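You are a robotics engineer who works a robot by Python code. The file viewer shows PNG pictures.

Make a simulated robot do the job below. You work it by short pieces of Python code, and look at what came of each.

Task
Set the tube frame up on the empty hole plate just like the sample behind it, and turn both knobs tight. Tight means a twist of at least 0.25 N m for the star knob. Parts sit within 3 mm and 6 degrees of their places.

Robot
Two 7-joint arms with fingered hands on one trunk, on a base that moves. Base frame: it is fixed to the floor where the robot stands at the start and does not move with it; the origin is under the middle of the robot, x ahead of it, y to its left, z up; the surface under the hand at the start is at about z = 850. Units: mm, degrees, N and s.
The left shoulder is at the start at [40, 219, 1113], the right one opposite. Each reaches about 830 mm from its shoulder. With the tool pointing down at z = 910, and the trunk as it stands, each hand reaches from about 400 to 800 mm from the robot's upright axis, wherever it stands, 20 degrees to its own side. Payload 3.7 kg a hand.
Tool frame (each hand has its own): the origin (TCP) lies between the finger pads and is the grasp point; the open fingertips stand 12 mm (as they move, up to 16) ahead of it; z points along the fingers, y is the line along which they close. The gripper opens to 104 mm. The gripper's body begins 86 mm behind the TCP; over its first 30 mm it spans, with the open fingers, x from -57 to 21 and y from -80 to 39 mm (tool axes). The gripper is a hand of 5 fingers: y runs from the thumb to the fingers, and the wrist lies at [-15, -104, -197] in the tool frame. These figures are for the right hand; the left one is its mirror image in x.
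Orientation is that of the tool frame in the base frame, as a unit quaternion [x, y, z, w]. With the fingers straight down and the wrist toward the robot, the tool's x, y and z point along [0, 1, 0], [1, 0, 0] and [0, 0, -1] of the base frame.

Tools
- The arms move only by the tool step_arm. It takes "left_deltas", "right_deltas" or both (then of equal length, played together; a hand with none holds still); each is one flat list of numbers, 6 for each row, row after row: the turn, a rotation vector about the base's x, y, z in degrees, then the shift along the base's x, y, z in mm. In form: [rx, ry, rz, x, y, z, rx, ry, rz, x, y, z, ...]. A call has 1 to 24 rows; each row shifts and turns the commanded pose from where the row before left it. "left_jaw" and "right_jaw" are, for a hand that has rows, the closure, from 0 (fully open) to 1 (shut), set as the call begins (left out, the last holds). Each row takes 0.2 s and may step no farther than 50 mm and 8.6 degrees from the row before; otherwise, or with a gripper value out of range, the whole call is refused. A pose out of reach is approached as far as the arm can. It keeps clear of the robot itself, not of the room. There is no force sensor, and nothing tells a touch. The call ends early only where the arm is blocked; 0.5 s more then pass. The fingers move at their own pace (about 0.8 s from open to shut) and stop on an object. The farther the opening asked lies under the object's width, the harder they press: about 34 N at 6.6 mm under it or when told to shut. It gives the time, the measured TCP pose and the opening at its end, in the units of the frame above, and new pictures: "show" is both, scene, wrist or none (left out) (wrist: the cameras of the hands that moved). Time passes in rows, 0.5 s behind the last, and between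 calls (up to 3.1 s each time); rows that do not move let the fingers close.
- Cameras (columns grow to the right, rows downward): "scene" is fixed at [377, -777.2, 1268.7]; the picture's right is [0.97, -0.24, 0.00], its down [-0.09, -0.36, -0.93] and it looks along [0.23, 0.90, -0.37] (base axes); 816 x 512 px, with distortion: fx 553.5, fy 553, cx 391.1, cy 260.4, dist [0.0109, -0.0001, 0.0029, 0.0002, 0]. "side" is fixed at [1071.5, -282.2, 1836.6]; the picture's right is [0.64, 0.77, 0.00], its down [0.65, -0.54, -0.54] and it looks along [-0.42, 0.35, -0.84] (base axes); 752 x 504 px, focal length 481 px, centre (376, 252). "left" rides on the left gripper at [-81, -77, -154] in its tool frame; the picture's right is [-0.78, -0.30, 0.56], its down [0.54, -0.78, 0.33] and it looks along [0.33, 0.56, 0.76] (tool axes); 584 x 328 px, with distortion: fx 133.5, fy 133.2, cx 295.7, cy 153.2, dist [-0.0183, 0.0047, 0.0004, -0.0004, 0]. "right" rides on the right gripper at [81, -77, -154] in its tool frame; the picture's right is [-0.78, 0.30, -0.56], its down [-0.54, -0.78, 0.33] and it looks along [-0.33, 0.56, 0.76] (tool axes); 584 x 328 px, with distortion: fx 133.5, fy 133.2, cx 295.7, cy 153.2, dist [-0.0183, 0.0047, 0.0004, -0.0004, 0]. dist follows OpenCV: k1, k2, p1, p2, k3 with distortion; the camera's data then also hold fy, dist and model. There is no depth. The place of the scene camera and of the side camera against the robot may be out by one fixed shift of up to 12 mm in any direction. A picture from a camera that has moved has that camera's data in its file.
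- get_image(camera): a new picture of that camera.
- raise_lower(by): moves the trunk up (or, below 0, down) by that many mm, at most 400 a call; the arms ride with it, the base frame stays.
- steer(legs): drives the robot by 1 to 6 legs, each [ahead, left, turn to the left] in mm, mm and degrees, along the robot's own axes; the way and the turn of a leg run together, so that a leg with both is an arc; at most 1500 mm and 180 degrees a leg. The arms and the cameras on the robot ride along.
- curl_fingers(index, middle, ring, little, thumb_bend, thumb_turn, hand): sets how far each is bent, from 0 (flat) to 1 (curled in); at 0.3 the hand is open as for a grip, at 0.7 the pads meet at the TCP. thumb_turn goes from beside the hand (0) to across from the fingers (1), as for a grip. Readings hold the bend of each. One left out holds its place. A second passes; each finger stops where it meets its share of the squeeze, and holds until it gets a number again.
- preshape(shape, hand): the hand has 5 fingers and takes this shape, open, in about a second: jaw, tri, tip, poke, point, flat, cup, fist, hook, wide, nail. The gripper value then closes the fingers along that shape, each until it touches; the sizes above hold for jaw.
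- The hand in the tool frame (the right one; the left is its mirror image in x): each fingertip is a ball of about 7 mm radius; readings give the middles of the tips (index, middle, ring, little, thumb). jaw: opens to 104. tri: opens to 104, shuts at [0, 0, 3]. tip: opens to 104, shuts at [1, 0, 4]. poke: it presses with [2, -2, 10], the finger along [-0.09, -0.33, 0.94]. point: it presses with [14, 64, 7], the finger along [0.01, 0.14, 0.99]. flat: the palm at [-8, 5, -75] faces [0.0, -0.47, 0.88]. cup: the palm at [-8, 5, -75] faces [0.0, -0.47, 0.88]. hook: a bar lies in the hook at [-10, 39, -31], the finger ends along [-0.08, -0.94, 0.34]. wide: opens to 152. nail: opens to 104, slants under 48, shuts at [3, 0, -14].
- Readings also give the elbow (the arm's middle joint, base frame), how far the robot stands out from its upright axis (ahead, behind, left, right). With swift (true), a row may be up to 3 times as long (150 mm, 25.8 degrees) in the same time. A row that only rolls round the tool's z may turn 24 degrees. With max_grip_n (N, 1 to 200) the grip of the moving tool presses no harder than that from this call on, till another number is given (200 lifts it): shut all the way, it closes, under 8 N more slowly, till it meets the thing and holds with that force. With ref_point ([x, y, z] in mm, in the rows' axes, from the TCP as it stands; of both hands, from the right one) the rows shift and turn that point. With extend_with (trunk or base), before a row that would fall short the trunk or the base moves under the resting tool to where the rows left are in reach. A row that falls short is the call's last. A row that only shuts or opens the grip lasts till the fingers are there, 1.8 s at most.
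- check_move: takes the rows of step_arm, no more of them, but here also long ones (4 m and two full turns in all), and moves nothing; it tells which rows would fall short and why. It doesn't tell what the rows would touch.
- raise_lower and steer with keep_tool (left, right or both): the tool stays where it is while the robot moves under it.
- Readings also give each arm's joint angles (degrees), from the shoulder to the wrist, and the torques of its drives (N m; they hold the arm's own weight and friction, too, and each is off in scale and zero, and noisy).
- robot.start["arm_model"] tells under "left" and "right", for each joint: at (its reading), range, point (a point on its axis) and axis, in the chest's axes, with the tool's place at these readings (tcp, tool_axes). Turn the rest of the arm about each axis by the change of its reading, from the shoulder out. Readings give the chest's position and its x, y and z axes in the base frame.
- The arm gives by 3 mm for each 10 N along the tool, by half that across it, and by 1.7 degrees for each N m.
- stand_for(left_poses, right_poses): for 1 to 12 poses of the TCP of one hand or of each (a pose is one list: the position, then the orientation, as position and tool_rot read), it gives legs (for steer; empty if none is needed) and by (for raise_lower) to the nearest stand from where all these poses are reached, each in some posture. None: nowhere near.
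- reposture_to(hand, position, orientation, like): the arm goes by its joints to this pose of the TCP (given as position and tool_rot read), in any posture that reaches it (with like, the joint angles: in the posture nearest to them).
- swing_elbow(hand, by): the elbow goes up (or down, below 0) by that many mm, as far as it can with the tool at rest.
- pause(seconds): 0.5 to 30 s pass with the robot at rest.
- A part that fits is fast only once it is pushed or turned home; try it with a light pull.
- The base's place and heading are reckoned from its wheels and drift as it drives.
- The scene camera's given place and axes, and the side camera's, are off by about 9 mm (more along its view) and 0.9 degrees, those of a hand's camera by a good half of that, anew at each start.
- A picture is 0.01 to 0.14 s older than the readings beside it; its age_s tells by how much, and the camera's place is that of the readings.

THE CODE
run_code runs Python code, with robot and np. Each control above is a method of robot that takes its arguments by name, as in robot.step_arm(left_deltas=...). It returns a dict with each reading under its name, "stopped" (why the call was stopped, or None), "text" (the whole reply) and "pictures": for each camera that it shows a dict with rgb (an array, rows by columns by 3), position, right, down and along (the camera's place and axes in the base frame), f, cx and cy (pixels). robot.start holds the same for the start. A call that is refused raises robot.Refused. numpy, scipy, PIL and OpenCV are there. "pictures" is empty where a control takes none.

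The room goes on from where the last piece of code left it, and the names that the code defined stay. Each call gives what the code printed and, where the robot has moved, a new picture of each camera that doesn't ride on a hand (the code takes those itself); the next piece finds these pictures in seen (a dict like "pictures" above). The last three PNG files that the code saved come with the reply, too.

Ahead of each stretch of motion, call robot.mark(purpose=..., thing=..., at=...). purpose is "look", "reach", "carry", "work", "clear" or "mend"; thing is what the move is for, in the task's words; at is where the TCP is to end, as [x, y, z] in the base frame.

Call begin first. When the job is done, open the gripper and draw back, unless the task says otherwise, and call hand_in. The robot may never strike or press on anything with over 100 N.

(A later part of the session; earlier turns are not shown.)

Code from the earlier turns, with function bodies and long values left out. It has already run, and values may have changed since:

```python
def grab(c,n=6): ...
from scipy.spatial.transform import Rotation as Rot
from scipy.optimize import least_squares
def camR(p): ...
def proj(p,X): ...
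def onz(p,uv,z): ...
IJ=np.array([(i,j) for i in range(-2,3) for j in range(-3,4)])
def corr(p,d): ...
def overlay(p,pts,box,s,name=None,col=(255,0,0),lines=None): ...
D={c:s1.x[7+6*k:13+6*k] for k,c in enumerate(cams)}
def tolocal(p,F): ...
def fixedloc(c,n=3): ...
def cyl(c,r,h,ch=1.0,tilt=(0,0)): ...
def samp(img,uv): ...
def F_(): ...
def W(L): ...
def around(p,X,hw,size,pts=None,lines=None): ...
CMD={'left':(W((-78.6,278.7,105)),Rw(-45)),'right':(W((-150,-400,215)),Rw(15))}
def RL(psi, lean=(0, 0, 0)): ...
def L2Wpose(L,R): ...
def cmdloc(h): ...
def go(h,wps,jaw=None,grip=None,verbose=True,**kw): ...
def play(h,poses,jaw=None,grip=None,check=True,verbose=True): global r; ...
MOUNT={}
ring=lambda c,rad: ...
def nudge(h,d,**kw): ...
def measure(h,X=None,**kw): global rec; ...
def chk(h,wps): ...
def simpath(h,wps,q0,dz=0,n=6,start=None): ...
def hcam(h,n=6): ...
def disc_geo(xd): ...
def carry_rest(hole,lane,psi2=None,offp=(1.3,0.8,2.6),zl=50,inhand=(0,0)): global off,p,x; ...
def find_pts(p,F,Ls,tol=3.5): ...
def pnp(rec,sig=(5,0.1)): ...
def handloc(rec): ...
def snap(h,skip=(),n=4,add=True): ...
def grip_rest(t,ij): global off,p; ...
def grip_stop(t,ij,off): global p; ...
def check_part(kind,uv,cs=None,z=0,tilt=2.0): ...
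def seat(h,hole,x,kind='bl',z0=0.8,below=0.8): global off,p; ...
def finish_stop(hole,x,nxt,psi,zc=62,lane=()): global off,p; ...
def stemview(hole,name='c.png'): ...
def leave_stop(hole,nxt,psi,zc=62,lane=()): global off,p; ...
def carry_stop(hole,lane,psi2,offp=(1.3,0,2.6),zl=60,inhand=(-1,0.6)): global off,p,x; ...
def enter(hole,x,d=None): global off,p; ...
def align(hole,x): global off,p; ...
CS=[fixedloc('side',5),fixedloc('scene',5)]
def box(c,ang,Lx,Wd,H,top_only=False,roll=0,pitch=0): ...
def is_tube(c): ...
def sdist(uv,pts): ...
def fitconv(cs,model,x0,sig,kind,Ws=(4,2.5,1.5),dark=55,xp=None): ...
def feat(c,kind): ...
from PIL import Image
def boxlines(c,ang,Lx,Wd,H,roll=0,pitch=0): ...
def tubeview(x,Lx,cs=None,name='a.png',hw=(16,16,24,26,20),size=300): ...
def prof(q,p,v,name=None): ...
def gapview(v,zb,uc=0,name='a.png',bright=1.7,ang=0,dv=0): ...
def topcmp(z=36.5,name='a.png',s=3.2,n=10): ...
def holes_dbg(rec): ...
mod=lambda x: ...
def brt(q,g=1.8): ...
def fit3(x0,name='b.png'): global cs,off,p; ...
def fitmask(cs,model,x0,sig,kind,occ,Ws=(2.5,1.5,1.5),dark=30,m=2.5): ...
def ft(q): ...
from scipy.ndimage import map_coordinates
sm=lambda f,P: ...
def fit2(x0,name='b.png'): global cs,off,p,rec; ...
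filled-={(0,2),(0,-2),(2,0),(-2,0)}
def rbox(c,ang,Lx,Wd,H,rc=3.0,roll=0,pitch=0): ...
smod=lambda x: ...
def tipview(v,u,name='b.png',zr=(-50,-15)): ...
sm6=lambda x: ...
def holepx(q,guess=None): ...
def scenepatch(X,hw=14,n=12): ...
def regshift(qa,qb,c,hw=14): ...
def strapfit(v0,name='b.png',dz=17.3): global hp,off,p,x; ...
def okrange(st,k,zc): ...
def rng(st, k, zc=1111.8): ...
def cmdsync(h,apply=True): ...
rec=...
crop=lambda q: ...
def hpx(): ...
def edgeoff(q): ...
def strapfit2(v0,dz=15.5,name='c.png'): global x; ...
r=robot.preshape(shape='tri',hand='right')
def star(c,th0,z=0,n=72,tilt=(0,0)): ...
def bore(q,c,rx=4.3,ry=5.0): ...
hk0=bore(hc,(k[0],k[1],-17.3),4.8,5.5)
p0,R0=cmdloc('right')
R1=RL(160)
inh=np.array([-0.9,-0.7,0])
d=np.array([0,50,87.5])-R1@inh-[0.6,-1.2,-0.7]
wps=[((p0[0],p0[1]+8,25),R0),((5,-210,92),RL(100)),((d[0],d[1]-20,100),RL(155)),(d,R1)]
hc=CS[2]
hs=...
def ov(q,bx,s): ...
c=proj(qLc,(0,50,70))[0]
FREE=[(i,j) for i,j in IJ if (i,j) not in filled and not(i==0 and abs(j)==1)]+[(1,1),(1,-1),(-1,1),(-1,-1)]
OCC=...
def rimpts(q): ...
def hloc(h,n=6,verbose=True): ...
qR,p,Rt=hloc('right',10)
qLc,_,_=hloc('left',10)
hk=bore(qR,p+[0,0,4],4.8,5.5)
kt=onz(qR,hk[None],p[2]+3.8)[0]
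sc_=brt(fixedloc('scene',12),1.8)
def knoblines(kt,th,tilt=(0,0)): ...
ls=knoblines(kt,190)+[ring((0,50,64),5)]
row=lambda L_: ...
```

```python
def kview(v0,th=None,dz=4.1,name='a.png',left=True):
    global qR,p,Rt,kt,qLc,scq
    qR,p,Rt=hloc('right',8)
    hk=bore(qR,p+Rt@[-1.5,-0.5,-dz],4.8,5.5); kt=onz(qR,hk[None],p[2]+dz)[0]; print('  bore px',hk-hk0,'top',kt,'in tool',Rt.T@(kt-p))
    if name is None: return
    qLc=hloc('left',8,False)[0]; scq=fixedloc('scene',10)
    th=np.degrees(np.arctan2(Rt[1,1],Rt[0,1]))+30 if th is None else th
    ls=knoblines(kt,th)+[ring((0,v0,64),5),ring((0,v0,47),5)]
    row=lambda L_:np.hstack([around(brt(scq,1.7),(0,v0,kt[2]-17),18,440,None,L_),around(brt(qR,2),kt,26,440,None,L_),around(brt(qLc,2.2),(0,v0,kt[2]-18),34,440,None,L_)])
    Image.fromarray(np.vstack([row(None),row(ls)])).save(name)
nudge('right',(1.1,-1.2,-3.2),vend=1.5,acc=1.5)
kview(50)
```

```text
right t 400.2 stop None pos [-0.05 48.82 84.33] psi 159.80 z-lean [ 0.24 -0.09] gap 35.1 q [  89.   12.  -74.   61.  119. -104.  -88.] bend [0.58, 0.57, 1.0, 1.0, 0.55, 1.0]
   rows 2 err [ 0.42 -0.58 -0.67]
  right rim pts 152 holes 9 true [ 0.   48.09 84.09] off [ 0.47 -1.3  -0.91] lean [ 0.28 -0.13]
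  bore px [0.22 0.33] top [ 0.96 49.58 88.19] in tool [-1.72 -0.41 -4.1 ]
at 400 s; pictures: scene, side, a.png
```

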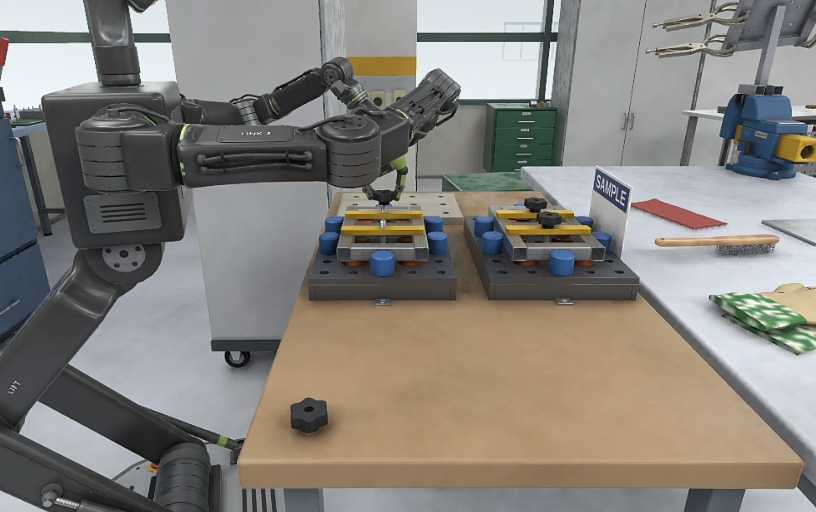

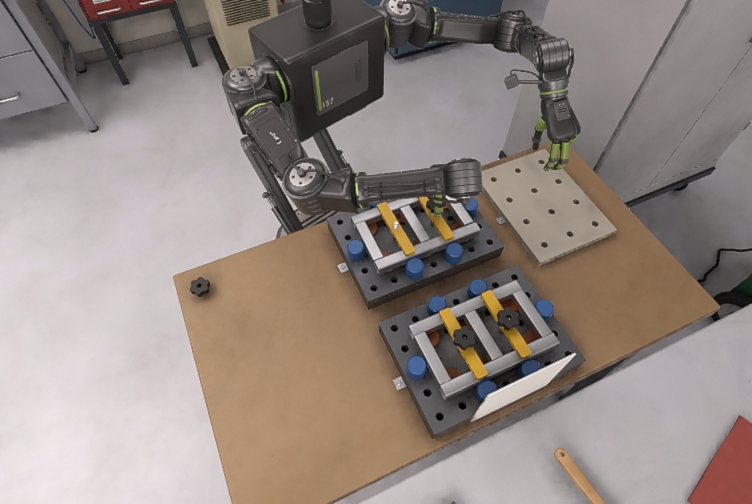

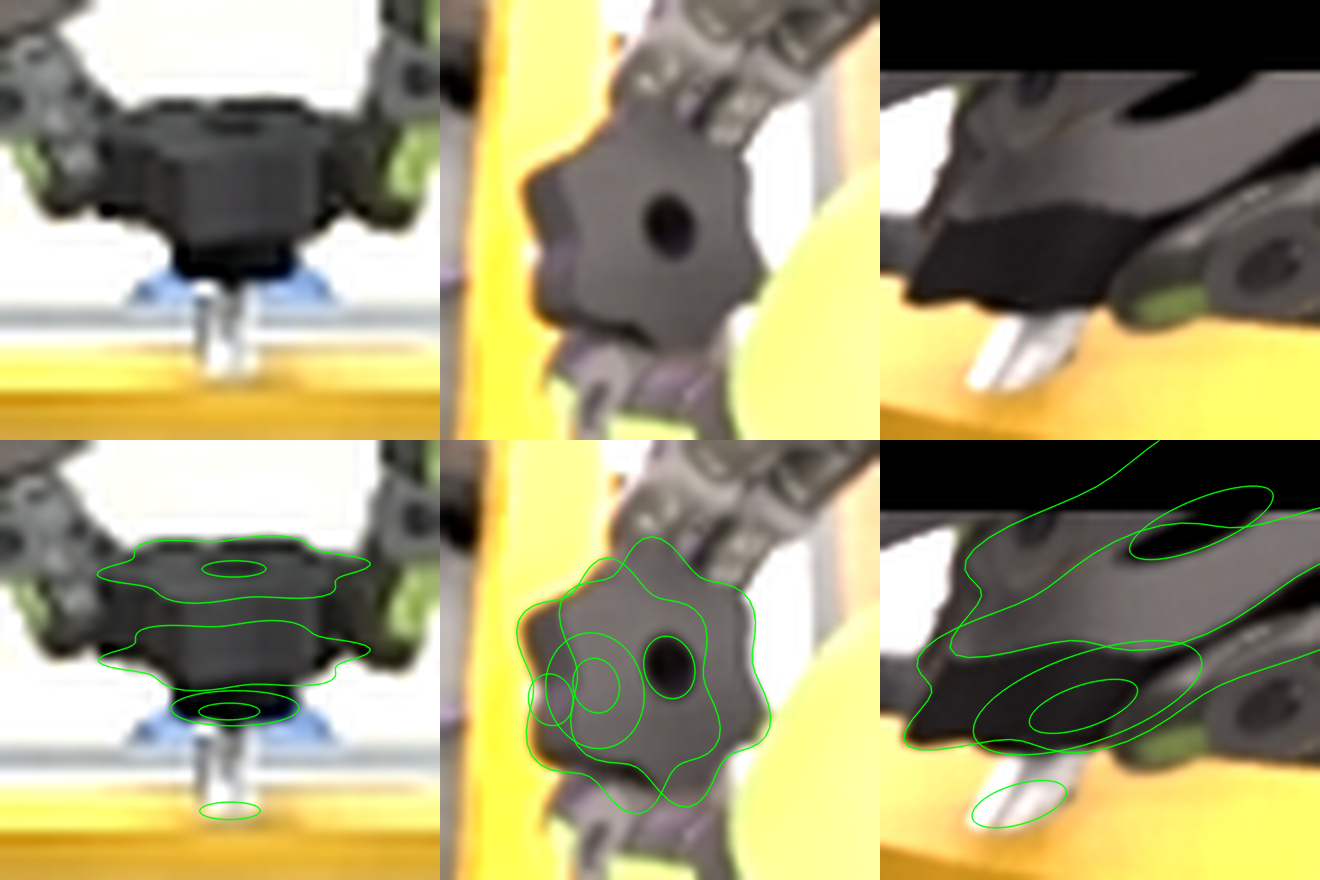

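```python
robot.mark(purpose='carry',thing='star knob',at=W((0,49,80)).tolist())
z0=p[2]; p0,R0=cmdloc('right'); tq0=np.array(r['right_joint torques'])
go('right',[(p0+[-0.65,0.3,-0.3],R0),(p0+[-0.65,0.3,-4.0],R0)],v0=1.0,vend=1.5,acc=1.0,vmax=1.6,blend=0.2); print(r['right_fingertips'],np.array(r['right_joint torques'])-tq0)
kview(50); print('sank',z0-p[2])
```

```text
right t 401.0 stop None pos [-0.35 49.57 80.53] psi 159.80 z-lean [ 0.32 -0.02] gap 35.1 q [  88.   13.  -74.   62.  119. -104.  -88.] bend [0.58, 0.57, 1.0, 1.0, 0.55, 1.0]
   rows 3 err [ 0.77 -0.13 -0.47]
[[9.3, 23.1, 4.2], [-8.6, 24.2, 4.5], [-25.0, -4.5, -65.1], [-36.5, -6.1, -70.7], [-0.3, -28.2, 2.7]] [-0.59  0.44 -0.06  0.32 -0.1   0.08  0.02]
  right rim pts 152 holes 9 true [-0.81 47.99 80.72] off [ 0.31 -1.7  -0.28] lean [ 0.3  -0.06]
  bore px [0.17 0.21] top [-0.01 49.39 84.82] in tool [-1.59 -0.29 -4.1 ]
sank 3.374543931839412
at 401 s; pictures: scene, side, a.png
```

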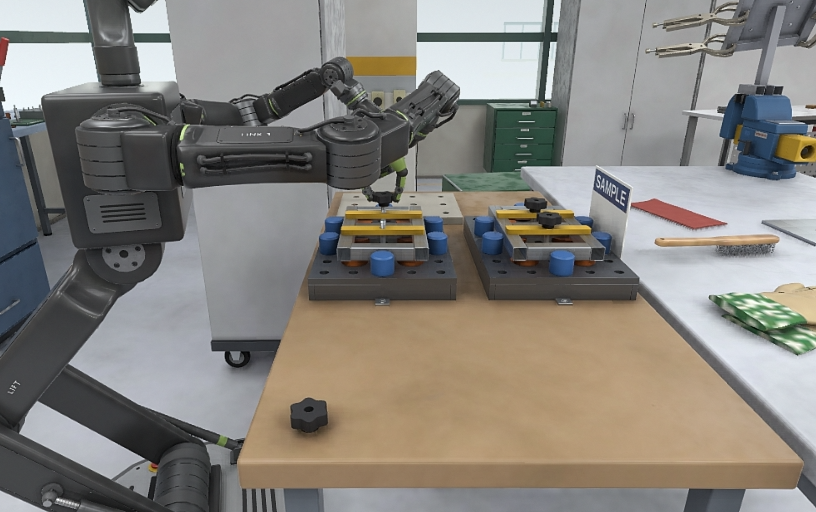

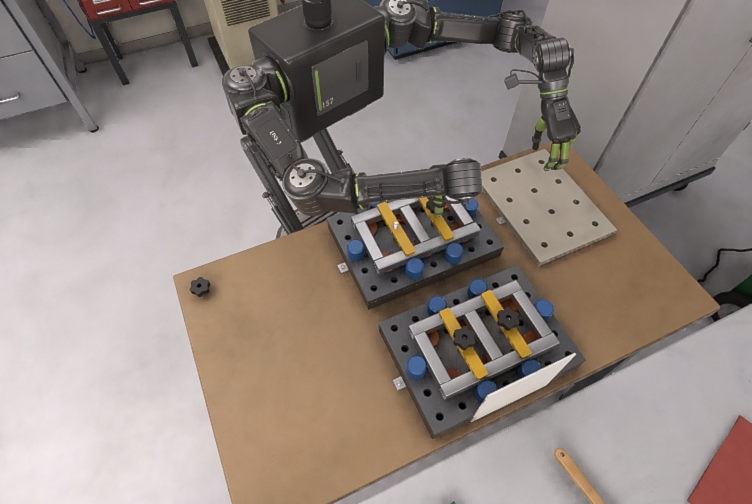

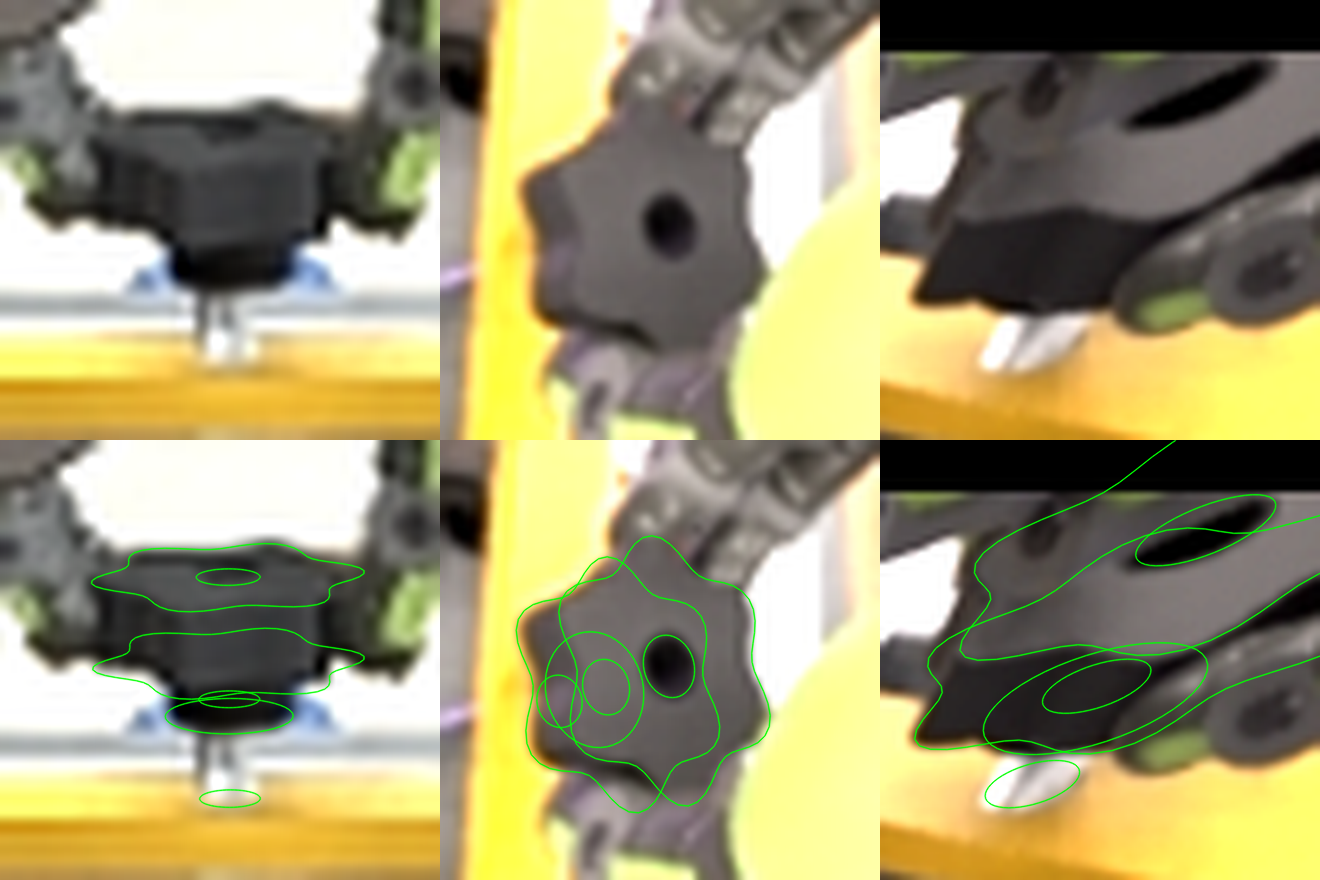

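```python
for i in range(4):
    z0=p[2]; b0=bore(qR,kt,4.8,5.5)
    nudge('right',(0,0.15,-3.0),vend=2,acc=2,verbose=False); print(np.array(r['right_joint torques'])-tq0,r['right_fingertips'])
    kview(50,name=None); b1=bore(qR,kt,4.8,5.5); print('sank',z0-p[2],'slip px',b1-b0)
    if z0-p[2]<2.0 or (b1-b0)[0]>0.35: break
kview(50)
```

```text
[-0.53 -0.55 -0.03  0.38 -0.06  0.13  0.04] [[9.3, 23.1, 4.2], [-8.6, 24.2, 4.5], [-25.0, -4.5, -65.1], [-36.5, -6.1, -70.7], [-0.3, -28.2, 2.7]]
  right rim pts 150 holes 9 true [-0.81 48.53 77.11] off [ 0.3  -1.31 -0.89] lean [ 0.3 -0.1]
  bore px [0.27 0.39] top [ 0.22 50.11 81.21] in tool [-1.84 -0.45 -4.1 ]
sank 3.6094159068874774 slip px [0.1  0.18]
[-0.81  0.35  0.33  0.17 -0.06  0.15  0.09] [[9.3, 23.1, 4.2], [-8.6, 24.2, 4.5], [-25.0, -4.5, -65.1], [-36.5, -6.1, -70.7], [-0.3, -28.2, 2.7]]
  right rim pts 147 holes 9 true [-1.62 48.27 74.79] off [-0.5  -1.72 -0.21] lean [ 0.31 -0.08]
  bore px [0.34 0.46] top [-0.5  49.96 78.89] in tool [-1.97 -0.49 -4.1 ]
sank 2.312689532866159 slip px [0.06 0.07]
[-1.8  -0.61 -0.73 -0.06 -0.43  0.36 -0.02] [[9.3, 23.1, 4.2], [-8.6, 24.2, 4.5], [-25.0, -4.5, -65.1], [-36.5, -6.1, -70.7], [-0.3, -28.2, 2.7]]
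  right rim pts 127 holes 8 true [-1.33 48.66 72.24] off [-0.21 -1.48  0.24] lean [ 0.28 -0.01]
  bore px [0.42 0.49] top [-0.19 50.5  76.34] in tool [-2.12 -0.46 -4.09]
sank 2.553948343317728 slip px [0.09 0.03]
[-4.05 -0.48 -1.93  0.35 -0.64  0.46 -0.08] [[9.3, 23.1, 4.2], [-8.3, 23.1, 4.3], [-25.0, -4.5, -65.1], [-36.5, -6.1, -70.7], [-0.3, -28.2, 2.7]]
  right rim pts 127 holes 8 true [-1.38 48.76 71.55] off [-0.26 -1.54  2.55] lean [0.34 0.03]
  bore px [0.71 0.44] top [-0.38 51.07 75.65] in tool [-2.53 -0.16 -4.09]
sank 0.6848779718472997 slip px [ 0.28 -0.06]
  right rim pts 127 holes 8 true [-1.38 48.76 71.55] off [-0.26 -1.54  2.55] lean [0.34 0.03]
  bore px [0.71 0.46] top [-0.35 51.09 75.65] in tool [-2.55 -0.18 -4.09]
at 404 s; pictures: scene, side, a.png
```

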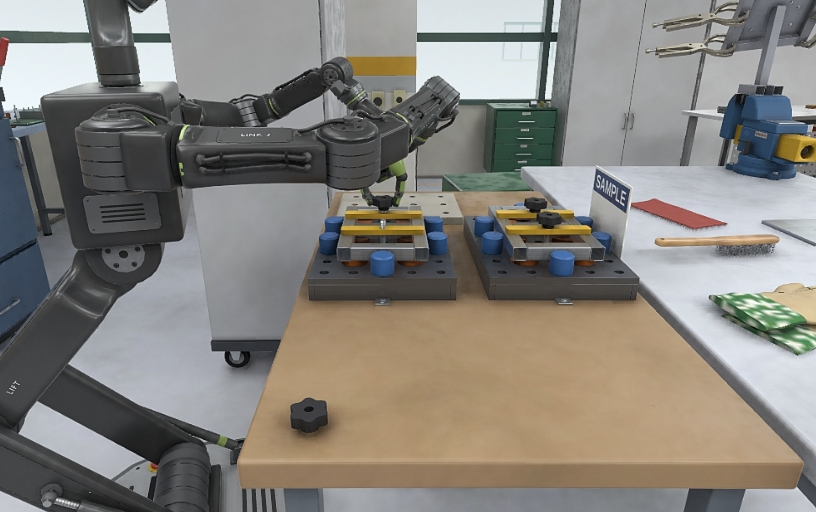

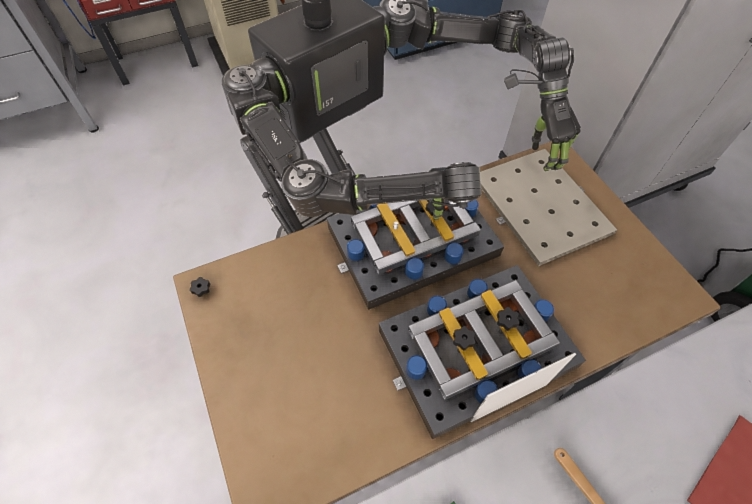

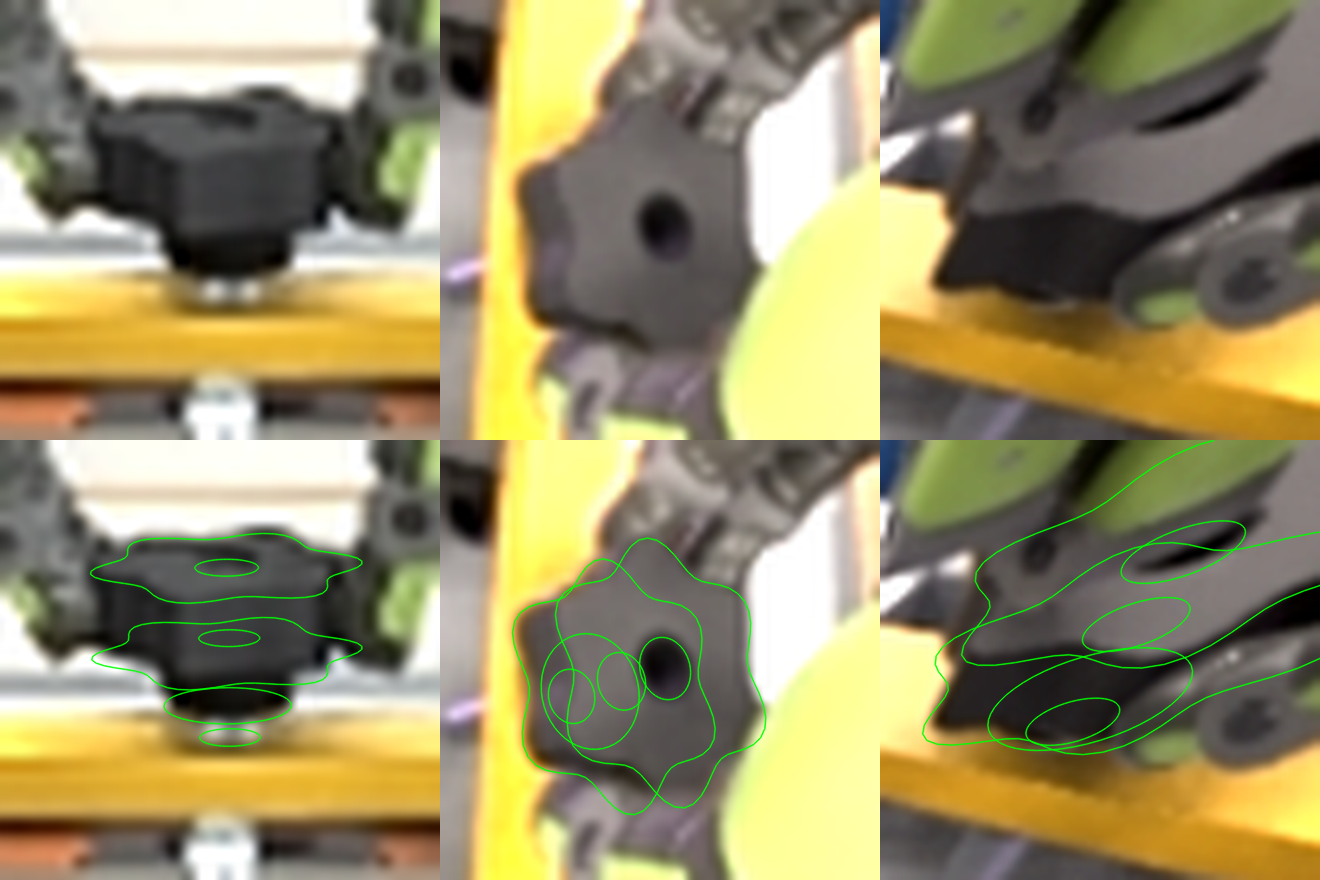

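```python
def turnrows(c,inh,a0,a1,z0,z1,step=8.4,ease=True):
    # c: commanded knob axis (u,v); inh: axis in the tool frame
    n=int(np.ceil(abs(a1-a0)/step))+(1 if ease else 0); w=np.ones(n)
    if ease and n>3: w[0]=w[-1]=0.5
    s=np.cumsum(w)/w.sum(); out=[]
    for t_ in s:
        R_=RL(a0+(a1-a0)*t_); out.append(L2Wpose(np.array([c[0],c[1],z0+(z1-z0)*t_])-R_@np.r_[inh,0],R_))
    return out
def psi_cmd(h='right'):
    R_=cmdloc(h)[1]; return np.degrees(np.arctan2(R_[1,1],R_[0,1]))
inh=np.array([-1.6,-0.4]); p0,R0=cmdloc('right'); c0=(p0+R0@np.r_[inh,0]); print(c0)
print(chk('right',[(np.array([0,51,70.])-RL(a)@np.r_[inh,0],RL(a)) for a in(120,80,40,0,-40,-75)]))
robot.mark(purpose='work',thing='star knob',at=W((0,50,68)).tolist())
cK=np.array([c0[0]-0.1,c0[1]+0.1])
play('right',turnrows(cK,inh,160,40,p0[2]+1.3,p0[2]+0.9)); print(r['right_fingertips'],r['right_joint torques'])
kview(50,dz=4.9)
```

```text
[-0.19 51.66 69.  ]
every row is in reach
right fingertips at the last pose, as now bent (base frame): [[643.0, 229.0, 958.0], [625.0, 229.0, 958.0], [608.0, 255.0, 1027.0], [596.0, 257.0, 1032.0], [633.0, 279.0, 959.0]]
right t 407.6 stop None pos [-0.66 53.62 71.73] psi 39.94 z-lean [0. 0.] gap 34.7 q [ 98.  30. -89. 112.  66. -72.  62.] bend [0.58, 0.57, 1.0, 1.0, 0.55, 1.0]
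   rows 16 err [0.36 0.37 1.83]
[[7.7, 22.8, 3.6], [-8.2, 24.1, 3.9], [-25.0, -4.5, -65.1], [-36.5, -6.1, -70.7], [-0.3, -28.2, 2.7]] [13.33, -1.13, 5.59, -1.12, -0.18, 0.23, 0.07]
  right rim pts 101 holes 7 true [-0.57 52.1  71.39] off [ 0.44 -1.15  1.49] lean [-0.13 -0.17]
  bore px [0.65 0.29] top [ 0.36 50.38 76.29] in tool [-1.92 -0.4  -4.9 ]
at 408 s; pictures: scene, side, a.png
```

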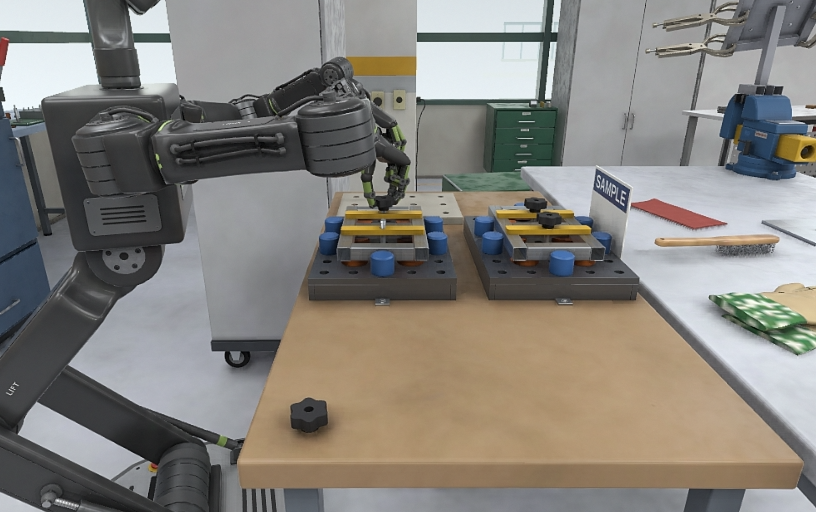

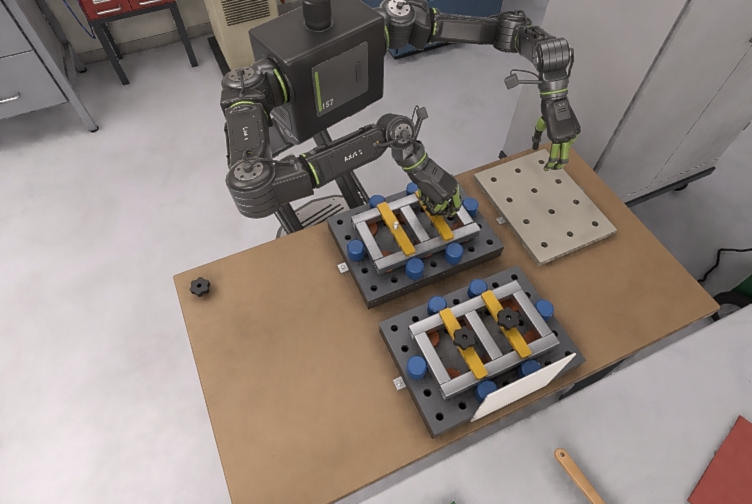

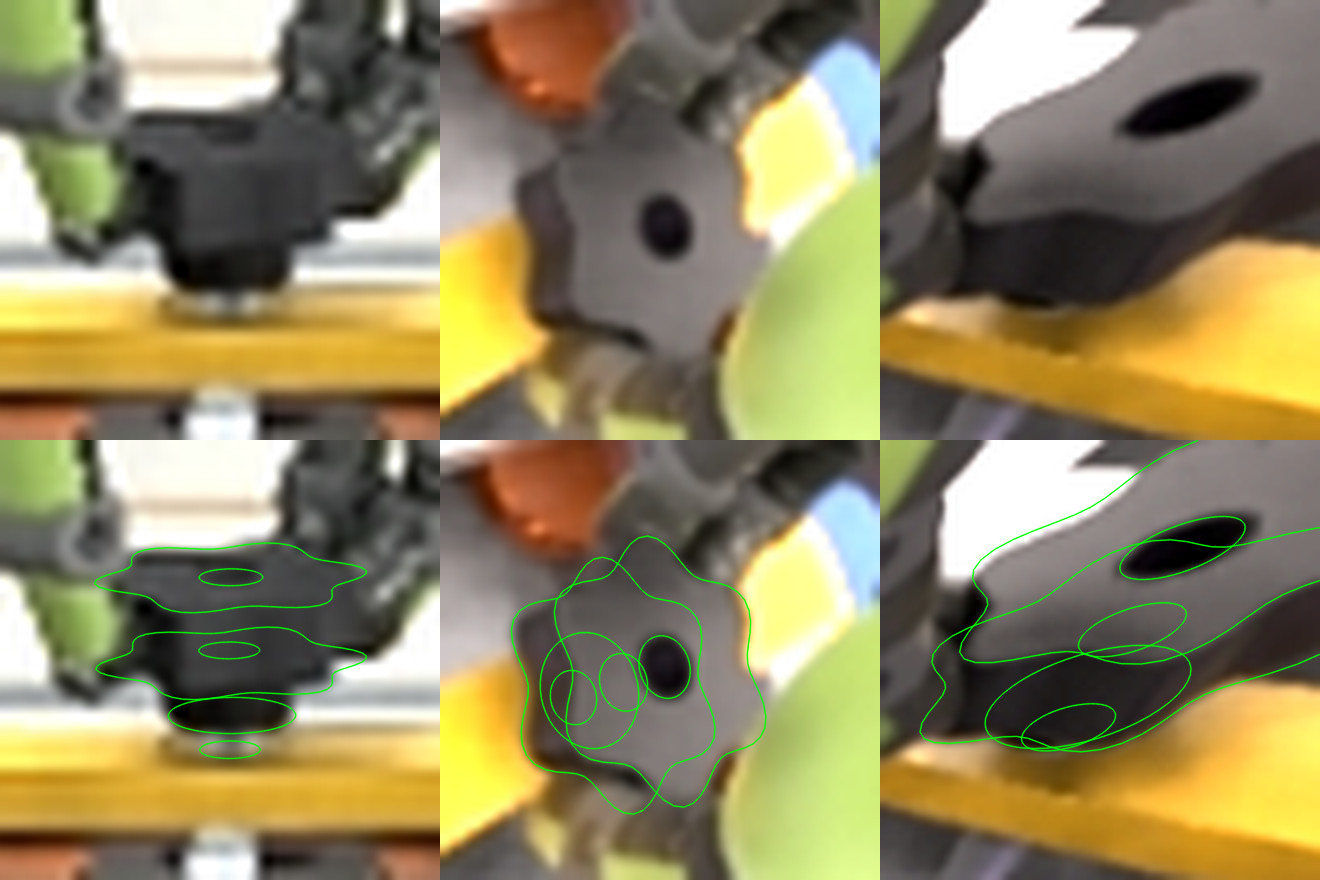

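```python
print(cmdloc('right'), psi_cmd(), cK, inh)
print(r.keys())
print(r['text'][:1500])
```

```text
(array([-1.01, 53.24, 69.9 ]), array([[-0.64,  0.77,  0.  ],
       [ 0.77,  0.64,  0.  ],
       [ 0.  ,  0.  , -1.  ]])) 40.0 [-0.29 51.76] [-1.6 -0.4]
dict_keys(['stopped', 'text', 'time_s', 'left_position', 'left_tool_rot', 'left_finger_gap', 'left_shape', 'left_bend', 'left_fingertips', 'left_joint angles', 'left_joint torques', 'left_elbow', 'right_position', 'right_tool_rot', 'right_finger_gap', 'right_shape', 'right_bend', 'right_fingertips', 'right_joint angles', 'right_joint torques', 'right_elbow', "right joints allow a turn about the tool's z of", 'trunk travel left (down, up)', 'robot x, y, heading', 'stands out', 'chest position', 'chest axes', 'pictures'])
time_s: 407.6
left_position: [694.8, 538.9, 991.7]
left_tool_rot: [0.816, 0.577, -0.001, 0.002]
left_finger_gap: 53.9
left_shape: tri
left_bend: [0.49, 0.49, 0.95, 0.96, 0.49, 1.0]
left_fingertips: [[-8.5, 34.4, 3.8], [8.3, 35.1, 3.4], [25.5, -7.0, -56.0], [36.0, -8.0, -62.2], [0.3, -35.7, 3.8]]
left_joint angles: [74.4, 56.4, -53.5, 100.6, 73.0, -79.1, 18.7]
left_joint torques: [12.77, 2.9, 7.87, 1.49, -0.18, 0.76, -0.08]
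left_elbow: [380.2, 741.2, 1069.7]
right_position: [631.8, 254.4, 963.8]
right_tool_rot: [0.533, 0.846, 0.0, 0.0]
right_finger_gap: 34.7
right_shape: tri
right_bend: [0.58, 0.57, 1.0, 1.0, 0.55, 1.0]
right_fingertips: [[7.7, 22.8, 3.6], [-8.2, 24.1, 3.9], [-25.0, -4.5, -65.1], [-36.5, -6.1, -70.7], [-0.3, -28.2, 2.7]]
right_joint angles: [97.8, 30.5, -89.1, 112.5, 66.0, -72.5, 61.7]
right_joint torques: [13.33, -1.13, 5.59, -1.12, -0.18, 0.23, 0.07]
right_elbow: [484.8, -95.4, 1148.2]
right joints allow a turn about the tool's z of: [150.0, -190.0]
trunk travel left (down, up): [-354.0, 118.0]
robot x, y, heading: [160.2, 265.8, 0.7]
stands out: [607.0, 374.0, 553.0, 421.0]
chest position: [163.7, 267.6, 1110.3]
chest axes: [[0.9999, 0.0111, -0.0021], [-0.0112, 0.9999, -0.0011], [0.002, 0.0011, 1.0]]
at 408 s; pictures: none, as the robot has not moved
```

```python
robot.mark(purpose='work',thing='star knob',at=[float(x) for x in CMD['right'][0]])
play('right',turnrows(cK,inh,40,-75,69.9,69.4,step=8.4))
print(r['right_joint angles'],r['right_joint torques'],r["right joints allow a turn about the tool's z of"],r['right_fingertips'])
kview(50)
```

```text
right t 410.9 stop None pos [ 1.63 52.76 71.73] psi -75.29 z-lean [ 0.03 -0.11] gap 35.6 q [ 108.   -3. -106.   72.  100. -115.  159.] bend [0.58, 0.57, 1.0, 1.0, 0.55, 1.0]
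   rows 15 err [0.27 0.97 2.33]
[108.5, -2.9, -106.4, 72.5, 100.5, -114.6, 159.3] [13.61, 0.96, 5.38, -2.01, 0.6, -0.27, -0.11] [40.0, -310.0] [[8.4, 23.0, 3.5], [-8.8, 23.4, 4.4], [-25.0, -4.5, -65.1], [-36.5, -6.1, -70.7], [1.3, -25.8, 3.5]]
  right rim pts 116 holes 6 true [ 1.38 50.48 70.47] off [ 0.02 -1.31  1.07] lean [0.09 0.04]
  bore px [ 0.71 -0.39] top [-0.43 49.01 74.57] in tool [-2.12  0.95 -4.1 ]
at 411 s; pictures: scene, side, a.png
```

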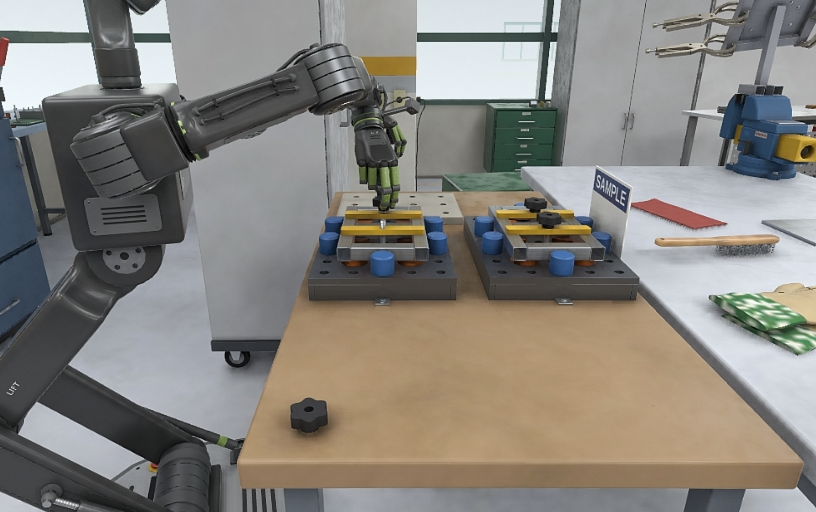

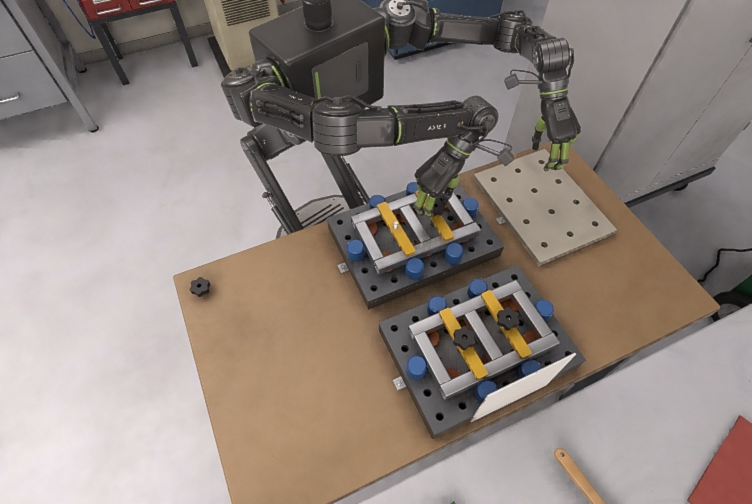

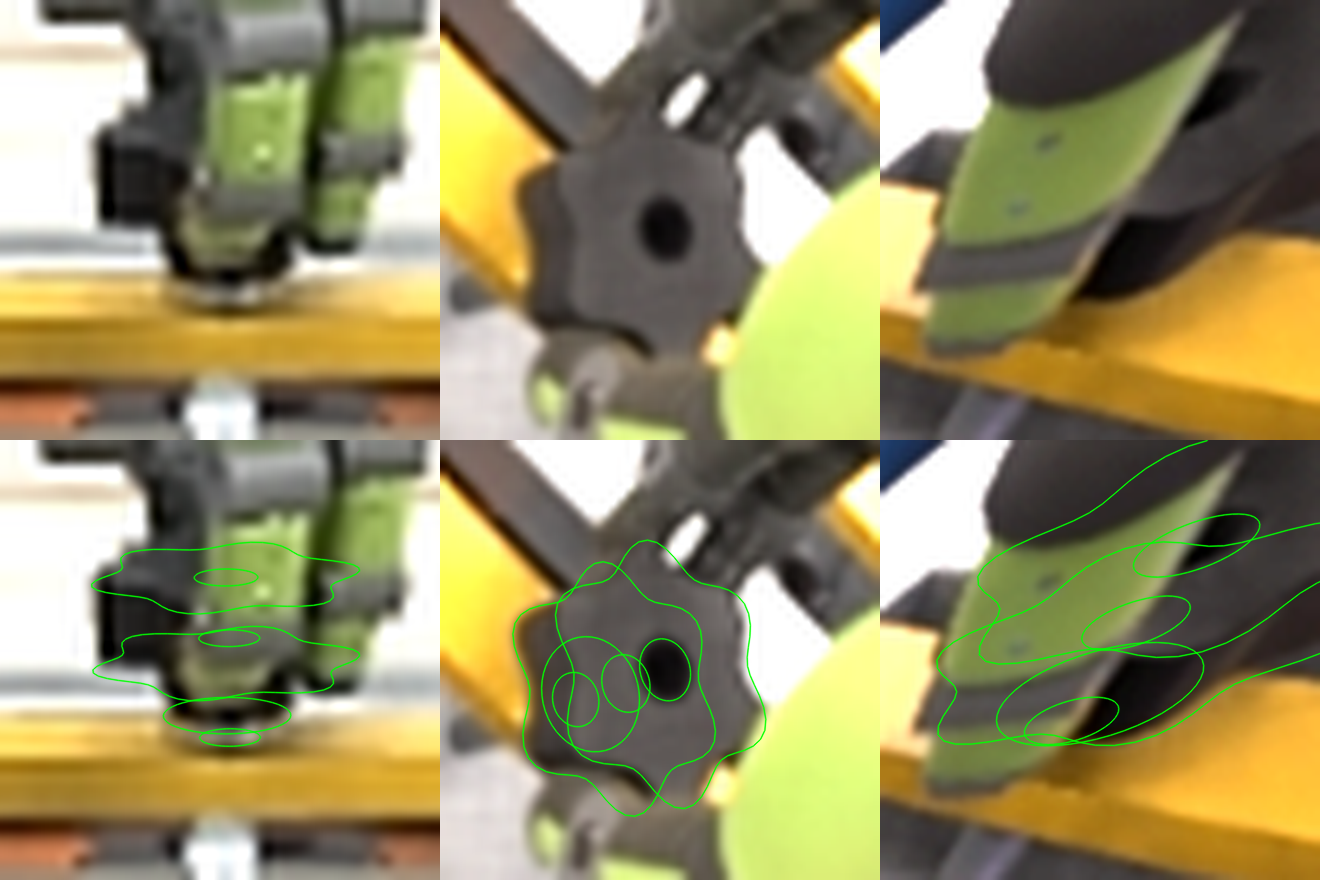

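```python
def rollposes(p,a0,a1,step,z1=None,lead=0):
    n=int(np.ceil(abs(a1-a0)/step))+1; w=np.ones(n)
    if n>3: w[0]=w[-1]=0.5
    s=np.cumsum(w)/w.sum(); p=np.array(p,float); out=[L2Wpose(p,RL(a0))]*lead
    for t_ in s:
        q=p.copy()
        if z1 is not None: q[2]=p[2]+(z1-p[2])*t_
        out.append(L2Wpose(q,RL(a0+(a1-a0)*t_)))
    return out
def backstroke(c,z,a1=165,jaw=0.42):
    p0,R0=cmdloc('right'); a0=psi_cmd()
    tgt=np.array([c[0],c[1],z])
    # open, first slow row takes the small centring shift, then pure rolls
    ps=[CMD['right'],L2Wpose(tgt,RL(a0+8))]
    n=int(np.ceil((a1-a0-8-10)/22)); 
    for a in np.linspace(a0+8,a1-10,n+1)[1:]: ps.append(L2Wpose(tgt,RL(a)))
    ps.append(L2Wpose(tgt,RL(a1)))
    return play('right',ps,jaw)
qL_prev=qLc
robot.mark(purpose='work',thing='star knob',at=[float(x) for x in L2Wpose(np.array([-0.3,51.3,69.5]),RL(165))[0]])
backstroke((-0.3,51.3),69.5)
print(r['right_joint angles'],r['right_joint torques'],r["right joints allow a turn about the tool's z of"],r['right_fingertips'])
kview(50,dz=6)
```

```text
right t 415.1 stop None pos [-0.63 51.87 70.33] psi 165.03 z-lean [-0.08  0.08] gap 61.0 q [  94.   11.  -87.   58.  128. -102.  -97.] bend [0.46, 0.46, 0.95, 0.96, 0.47, 1.0]
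   rows 14 err [-0.33  0.57  0.83]
[94.3, 11.2, -86.7, 58.5, 128.4, -101.9, -96.6] [17.5, -0.37, 5.28, -1.09, 0.61, -0.13, 0.04] [280.0, -70.0] [[8.9, 36.7, 4.1], [-9.3, 37.9, 3.8], [-24.9, -7.2, -56.1], [-36.6, -8.2, -61.6], [-0.1, -39.3, 3.6]]
  right rim pts 127 holes 8 true [-0.91 50.5  70.22] off [-0.61 -0.8   0.72] lean [-0.03  0.08]
  bore px [-0.29 -0.52] top [-0.41 49.81 76.22] in tool [ 0.53 -0.65 -6.  ]
at 415 s; pictures: scene, side, a.png
```

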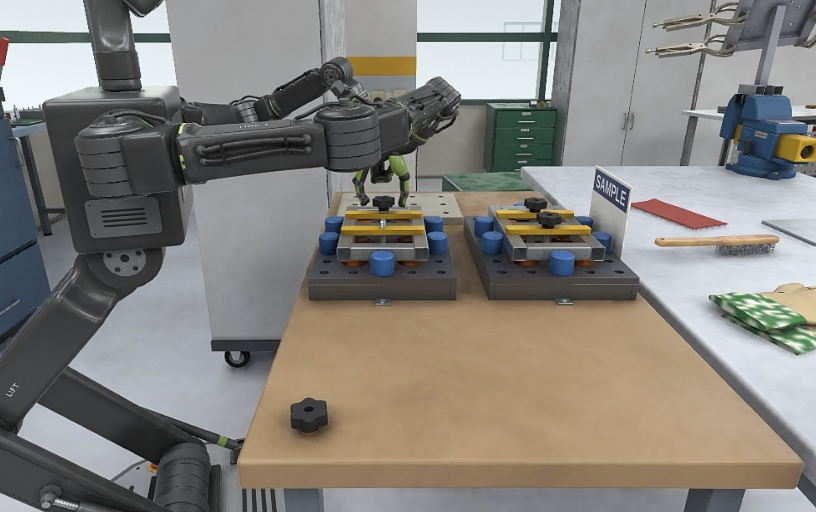

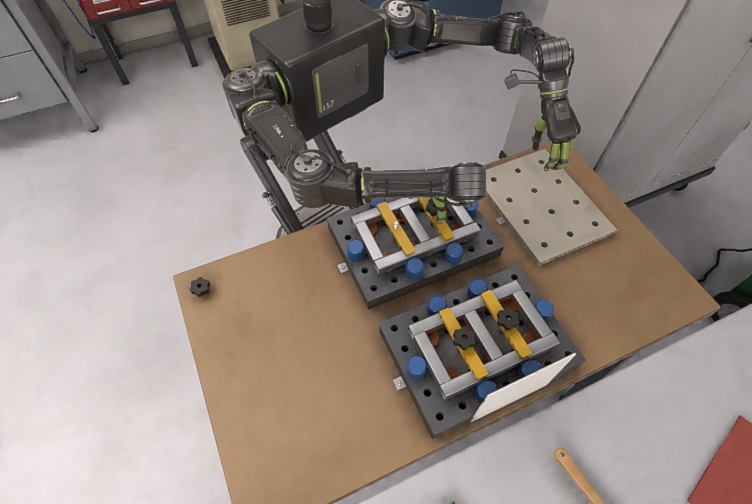

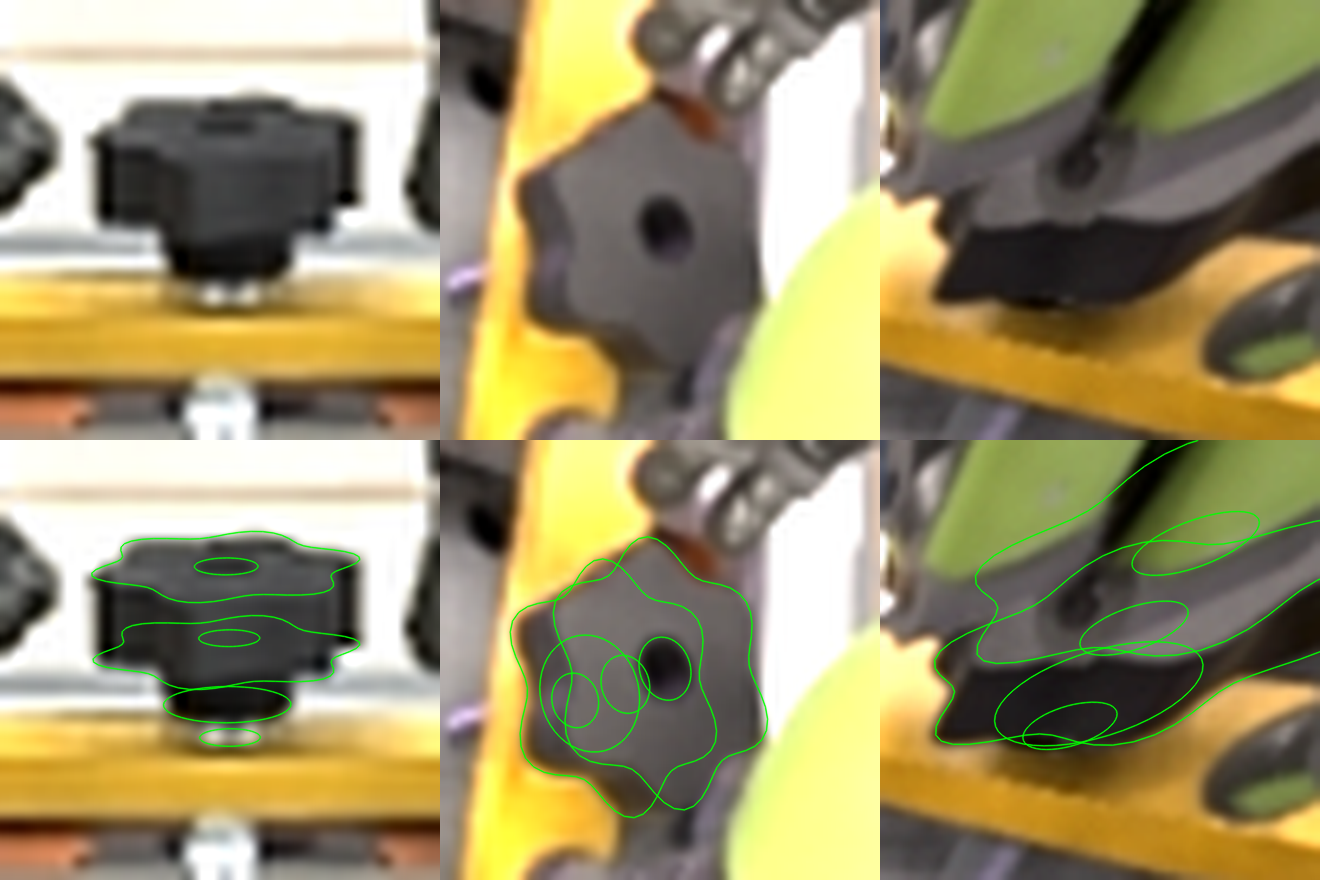

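```python
scs=[scq]; qRs=[qR]; qLs=[qLc]
def stroke(z1=None,a1=-75,step=15,grip=12,verbose=True):
    p0,_=cmdloc('right'); a0=psi_cmd()
    return play('right',rollposes(p0,a0,a1,step,z1,lead=1),1.0,grip,verbose=verbose)
try:
    stroke(68.5)
except robot.Refused as e:
    print('refused',e); stroke(None)
print(r['right_joint angles'],r['right_joint torques'],r['right_fingertips'])
kview(50,dz=6)
```

```text
right t 420.0 stop None pos [-1.18 50.8  68.93] psi -75.06 z-lean [-0.25  0.05] gap 34.4 q [ 109.   -3. -107.   73.  101. -115.  159.] bend [0.57, 0.58, 1.0, 1.0, 0.56, 1.0]
   rows 18 err [-0.88 -0.5   0.43]
[109.0, -2.9, -106.6, 72.8, 101.2, -114.6, 159.2] [15.48, 1.26, 5.5, -2.52, -0.12, 0.05, 0.0] [[8.8, 24.2, 4.0], [-9.6, 23.5, 4.0], [-24.7, -3.9, -66.1], [-36.9, -6.0, -70.7], [1.5, -26.1, 3.2]]
  right rim pts 116 holes 6 true [-0.88 49.88 68.5 ] off [-0.58 -1.42 -0.  ] lean [-0.11  0.1 ]
  bore px [-0.11 -1.25] top [-0.16 49.59 74.5 ] in tool [ 0.61  0.45 -6.  ]
at 420 s; pictures: scene, side, a.png
```

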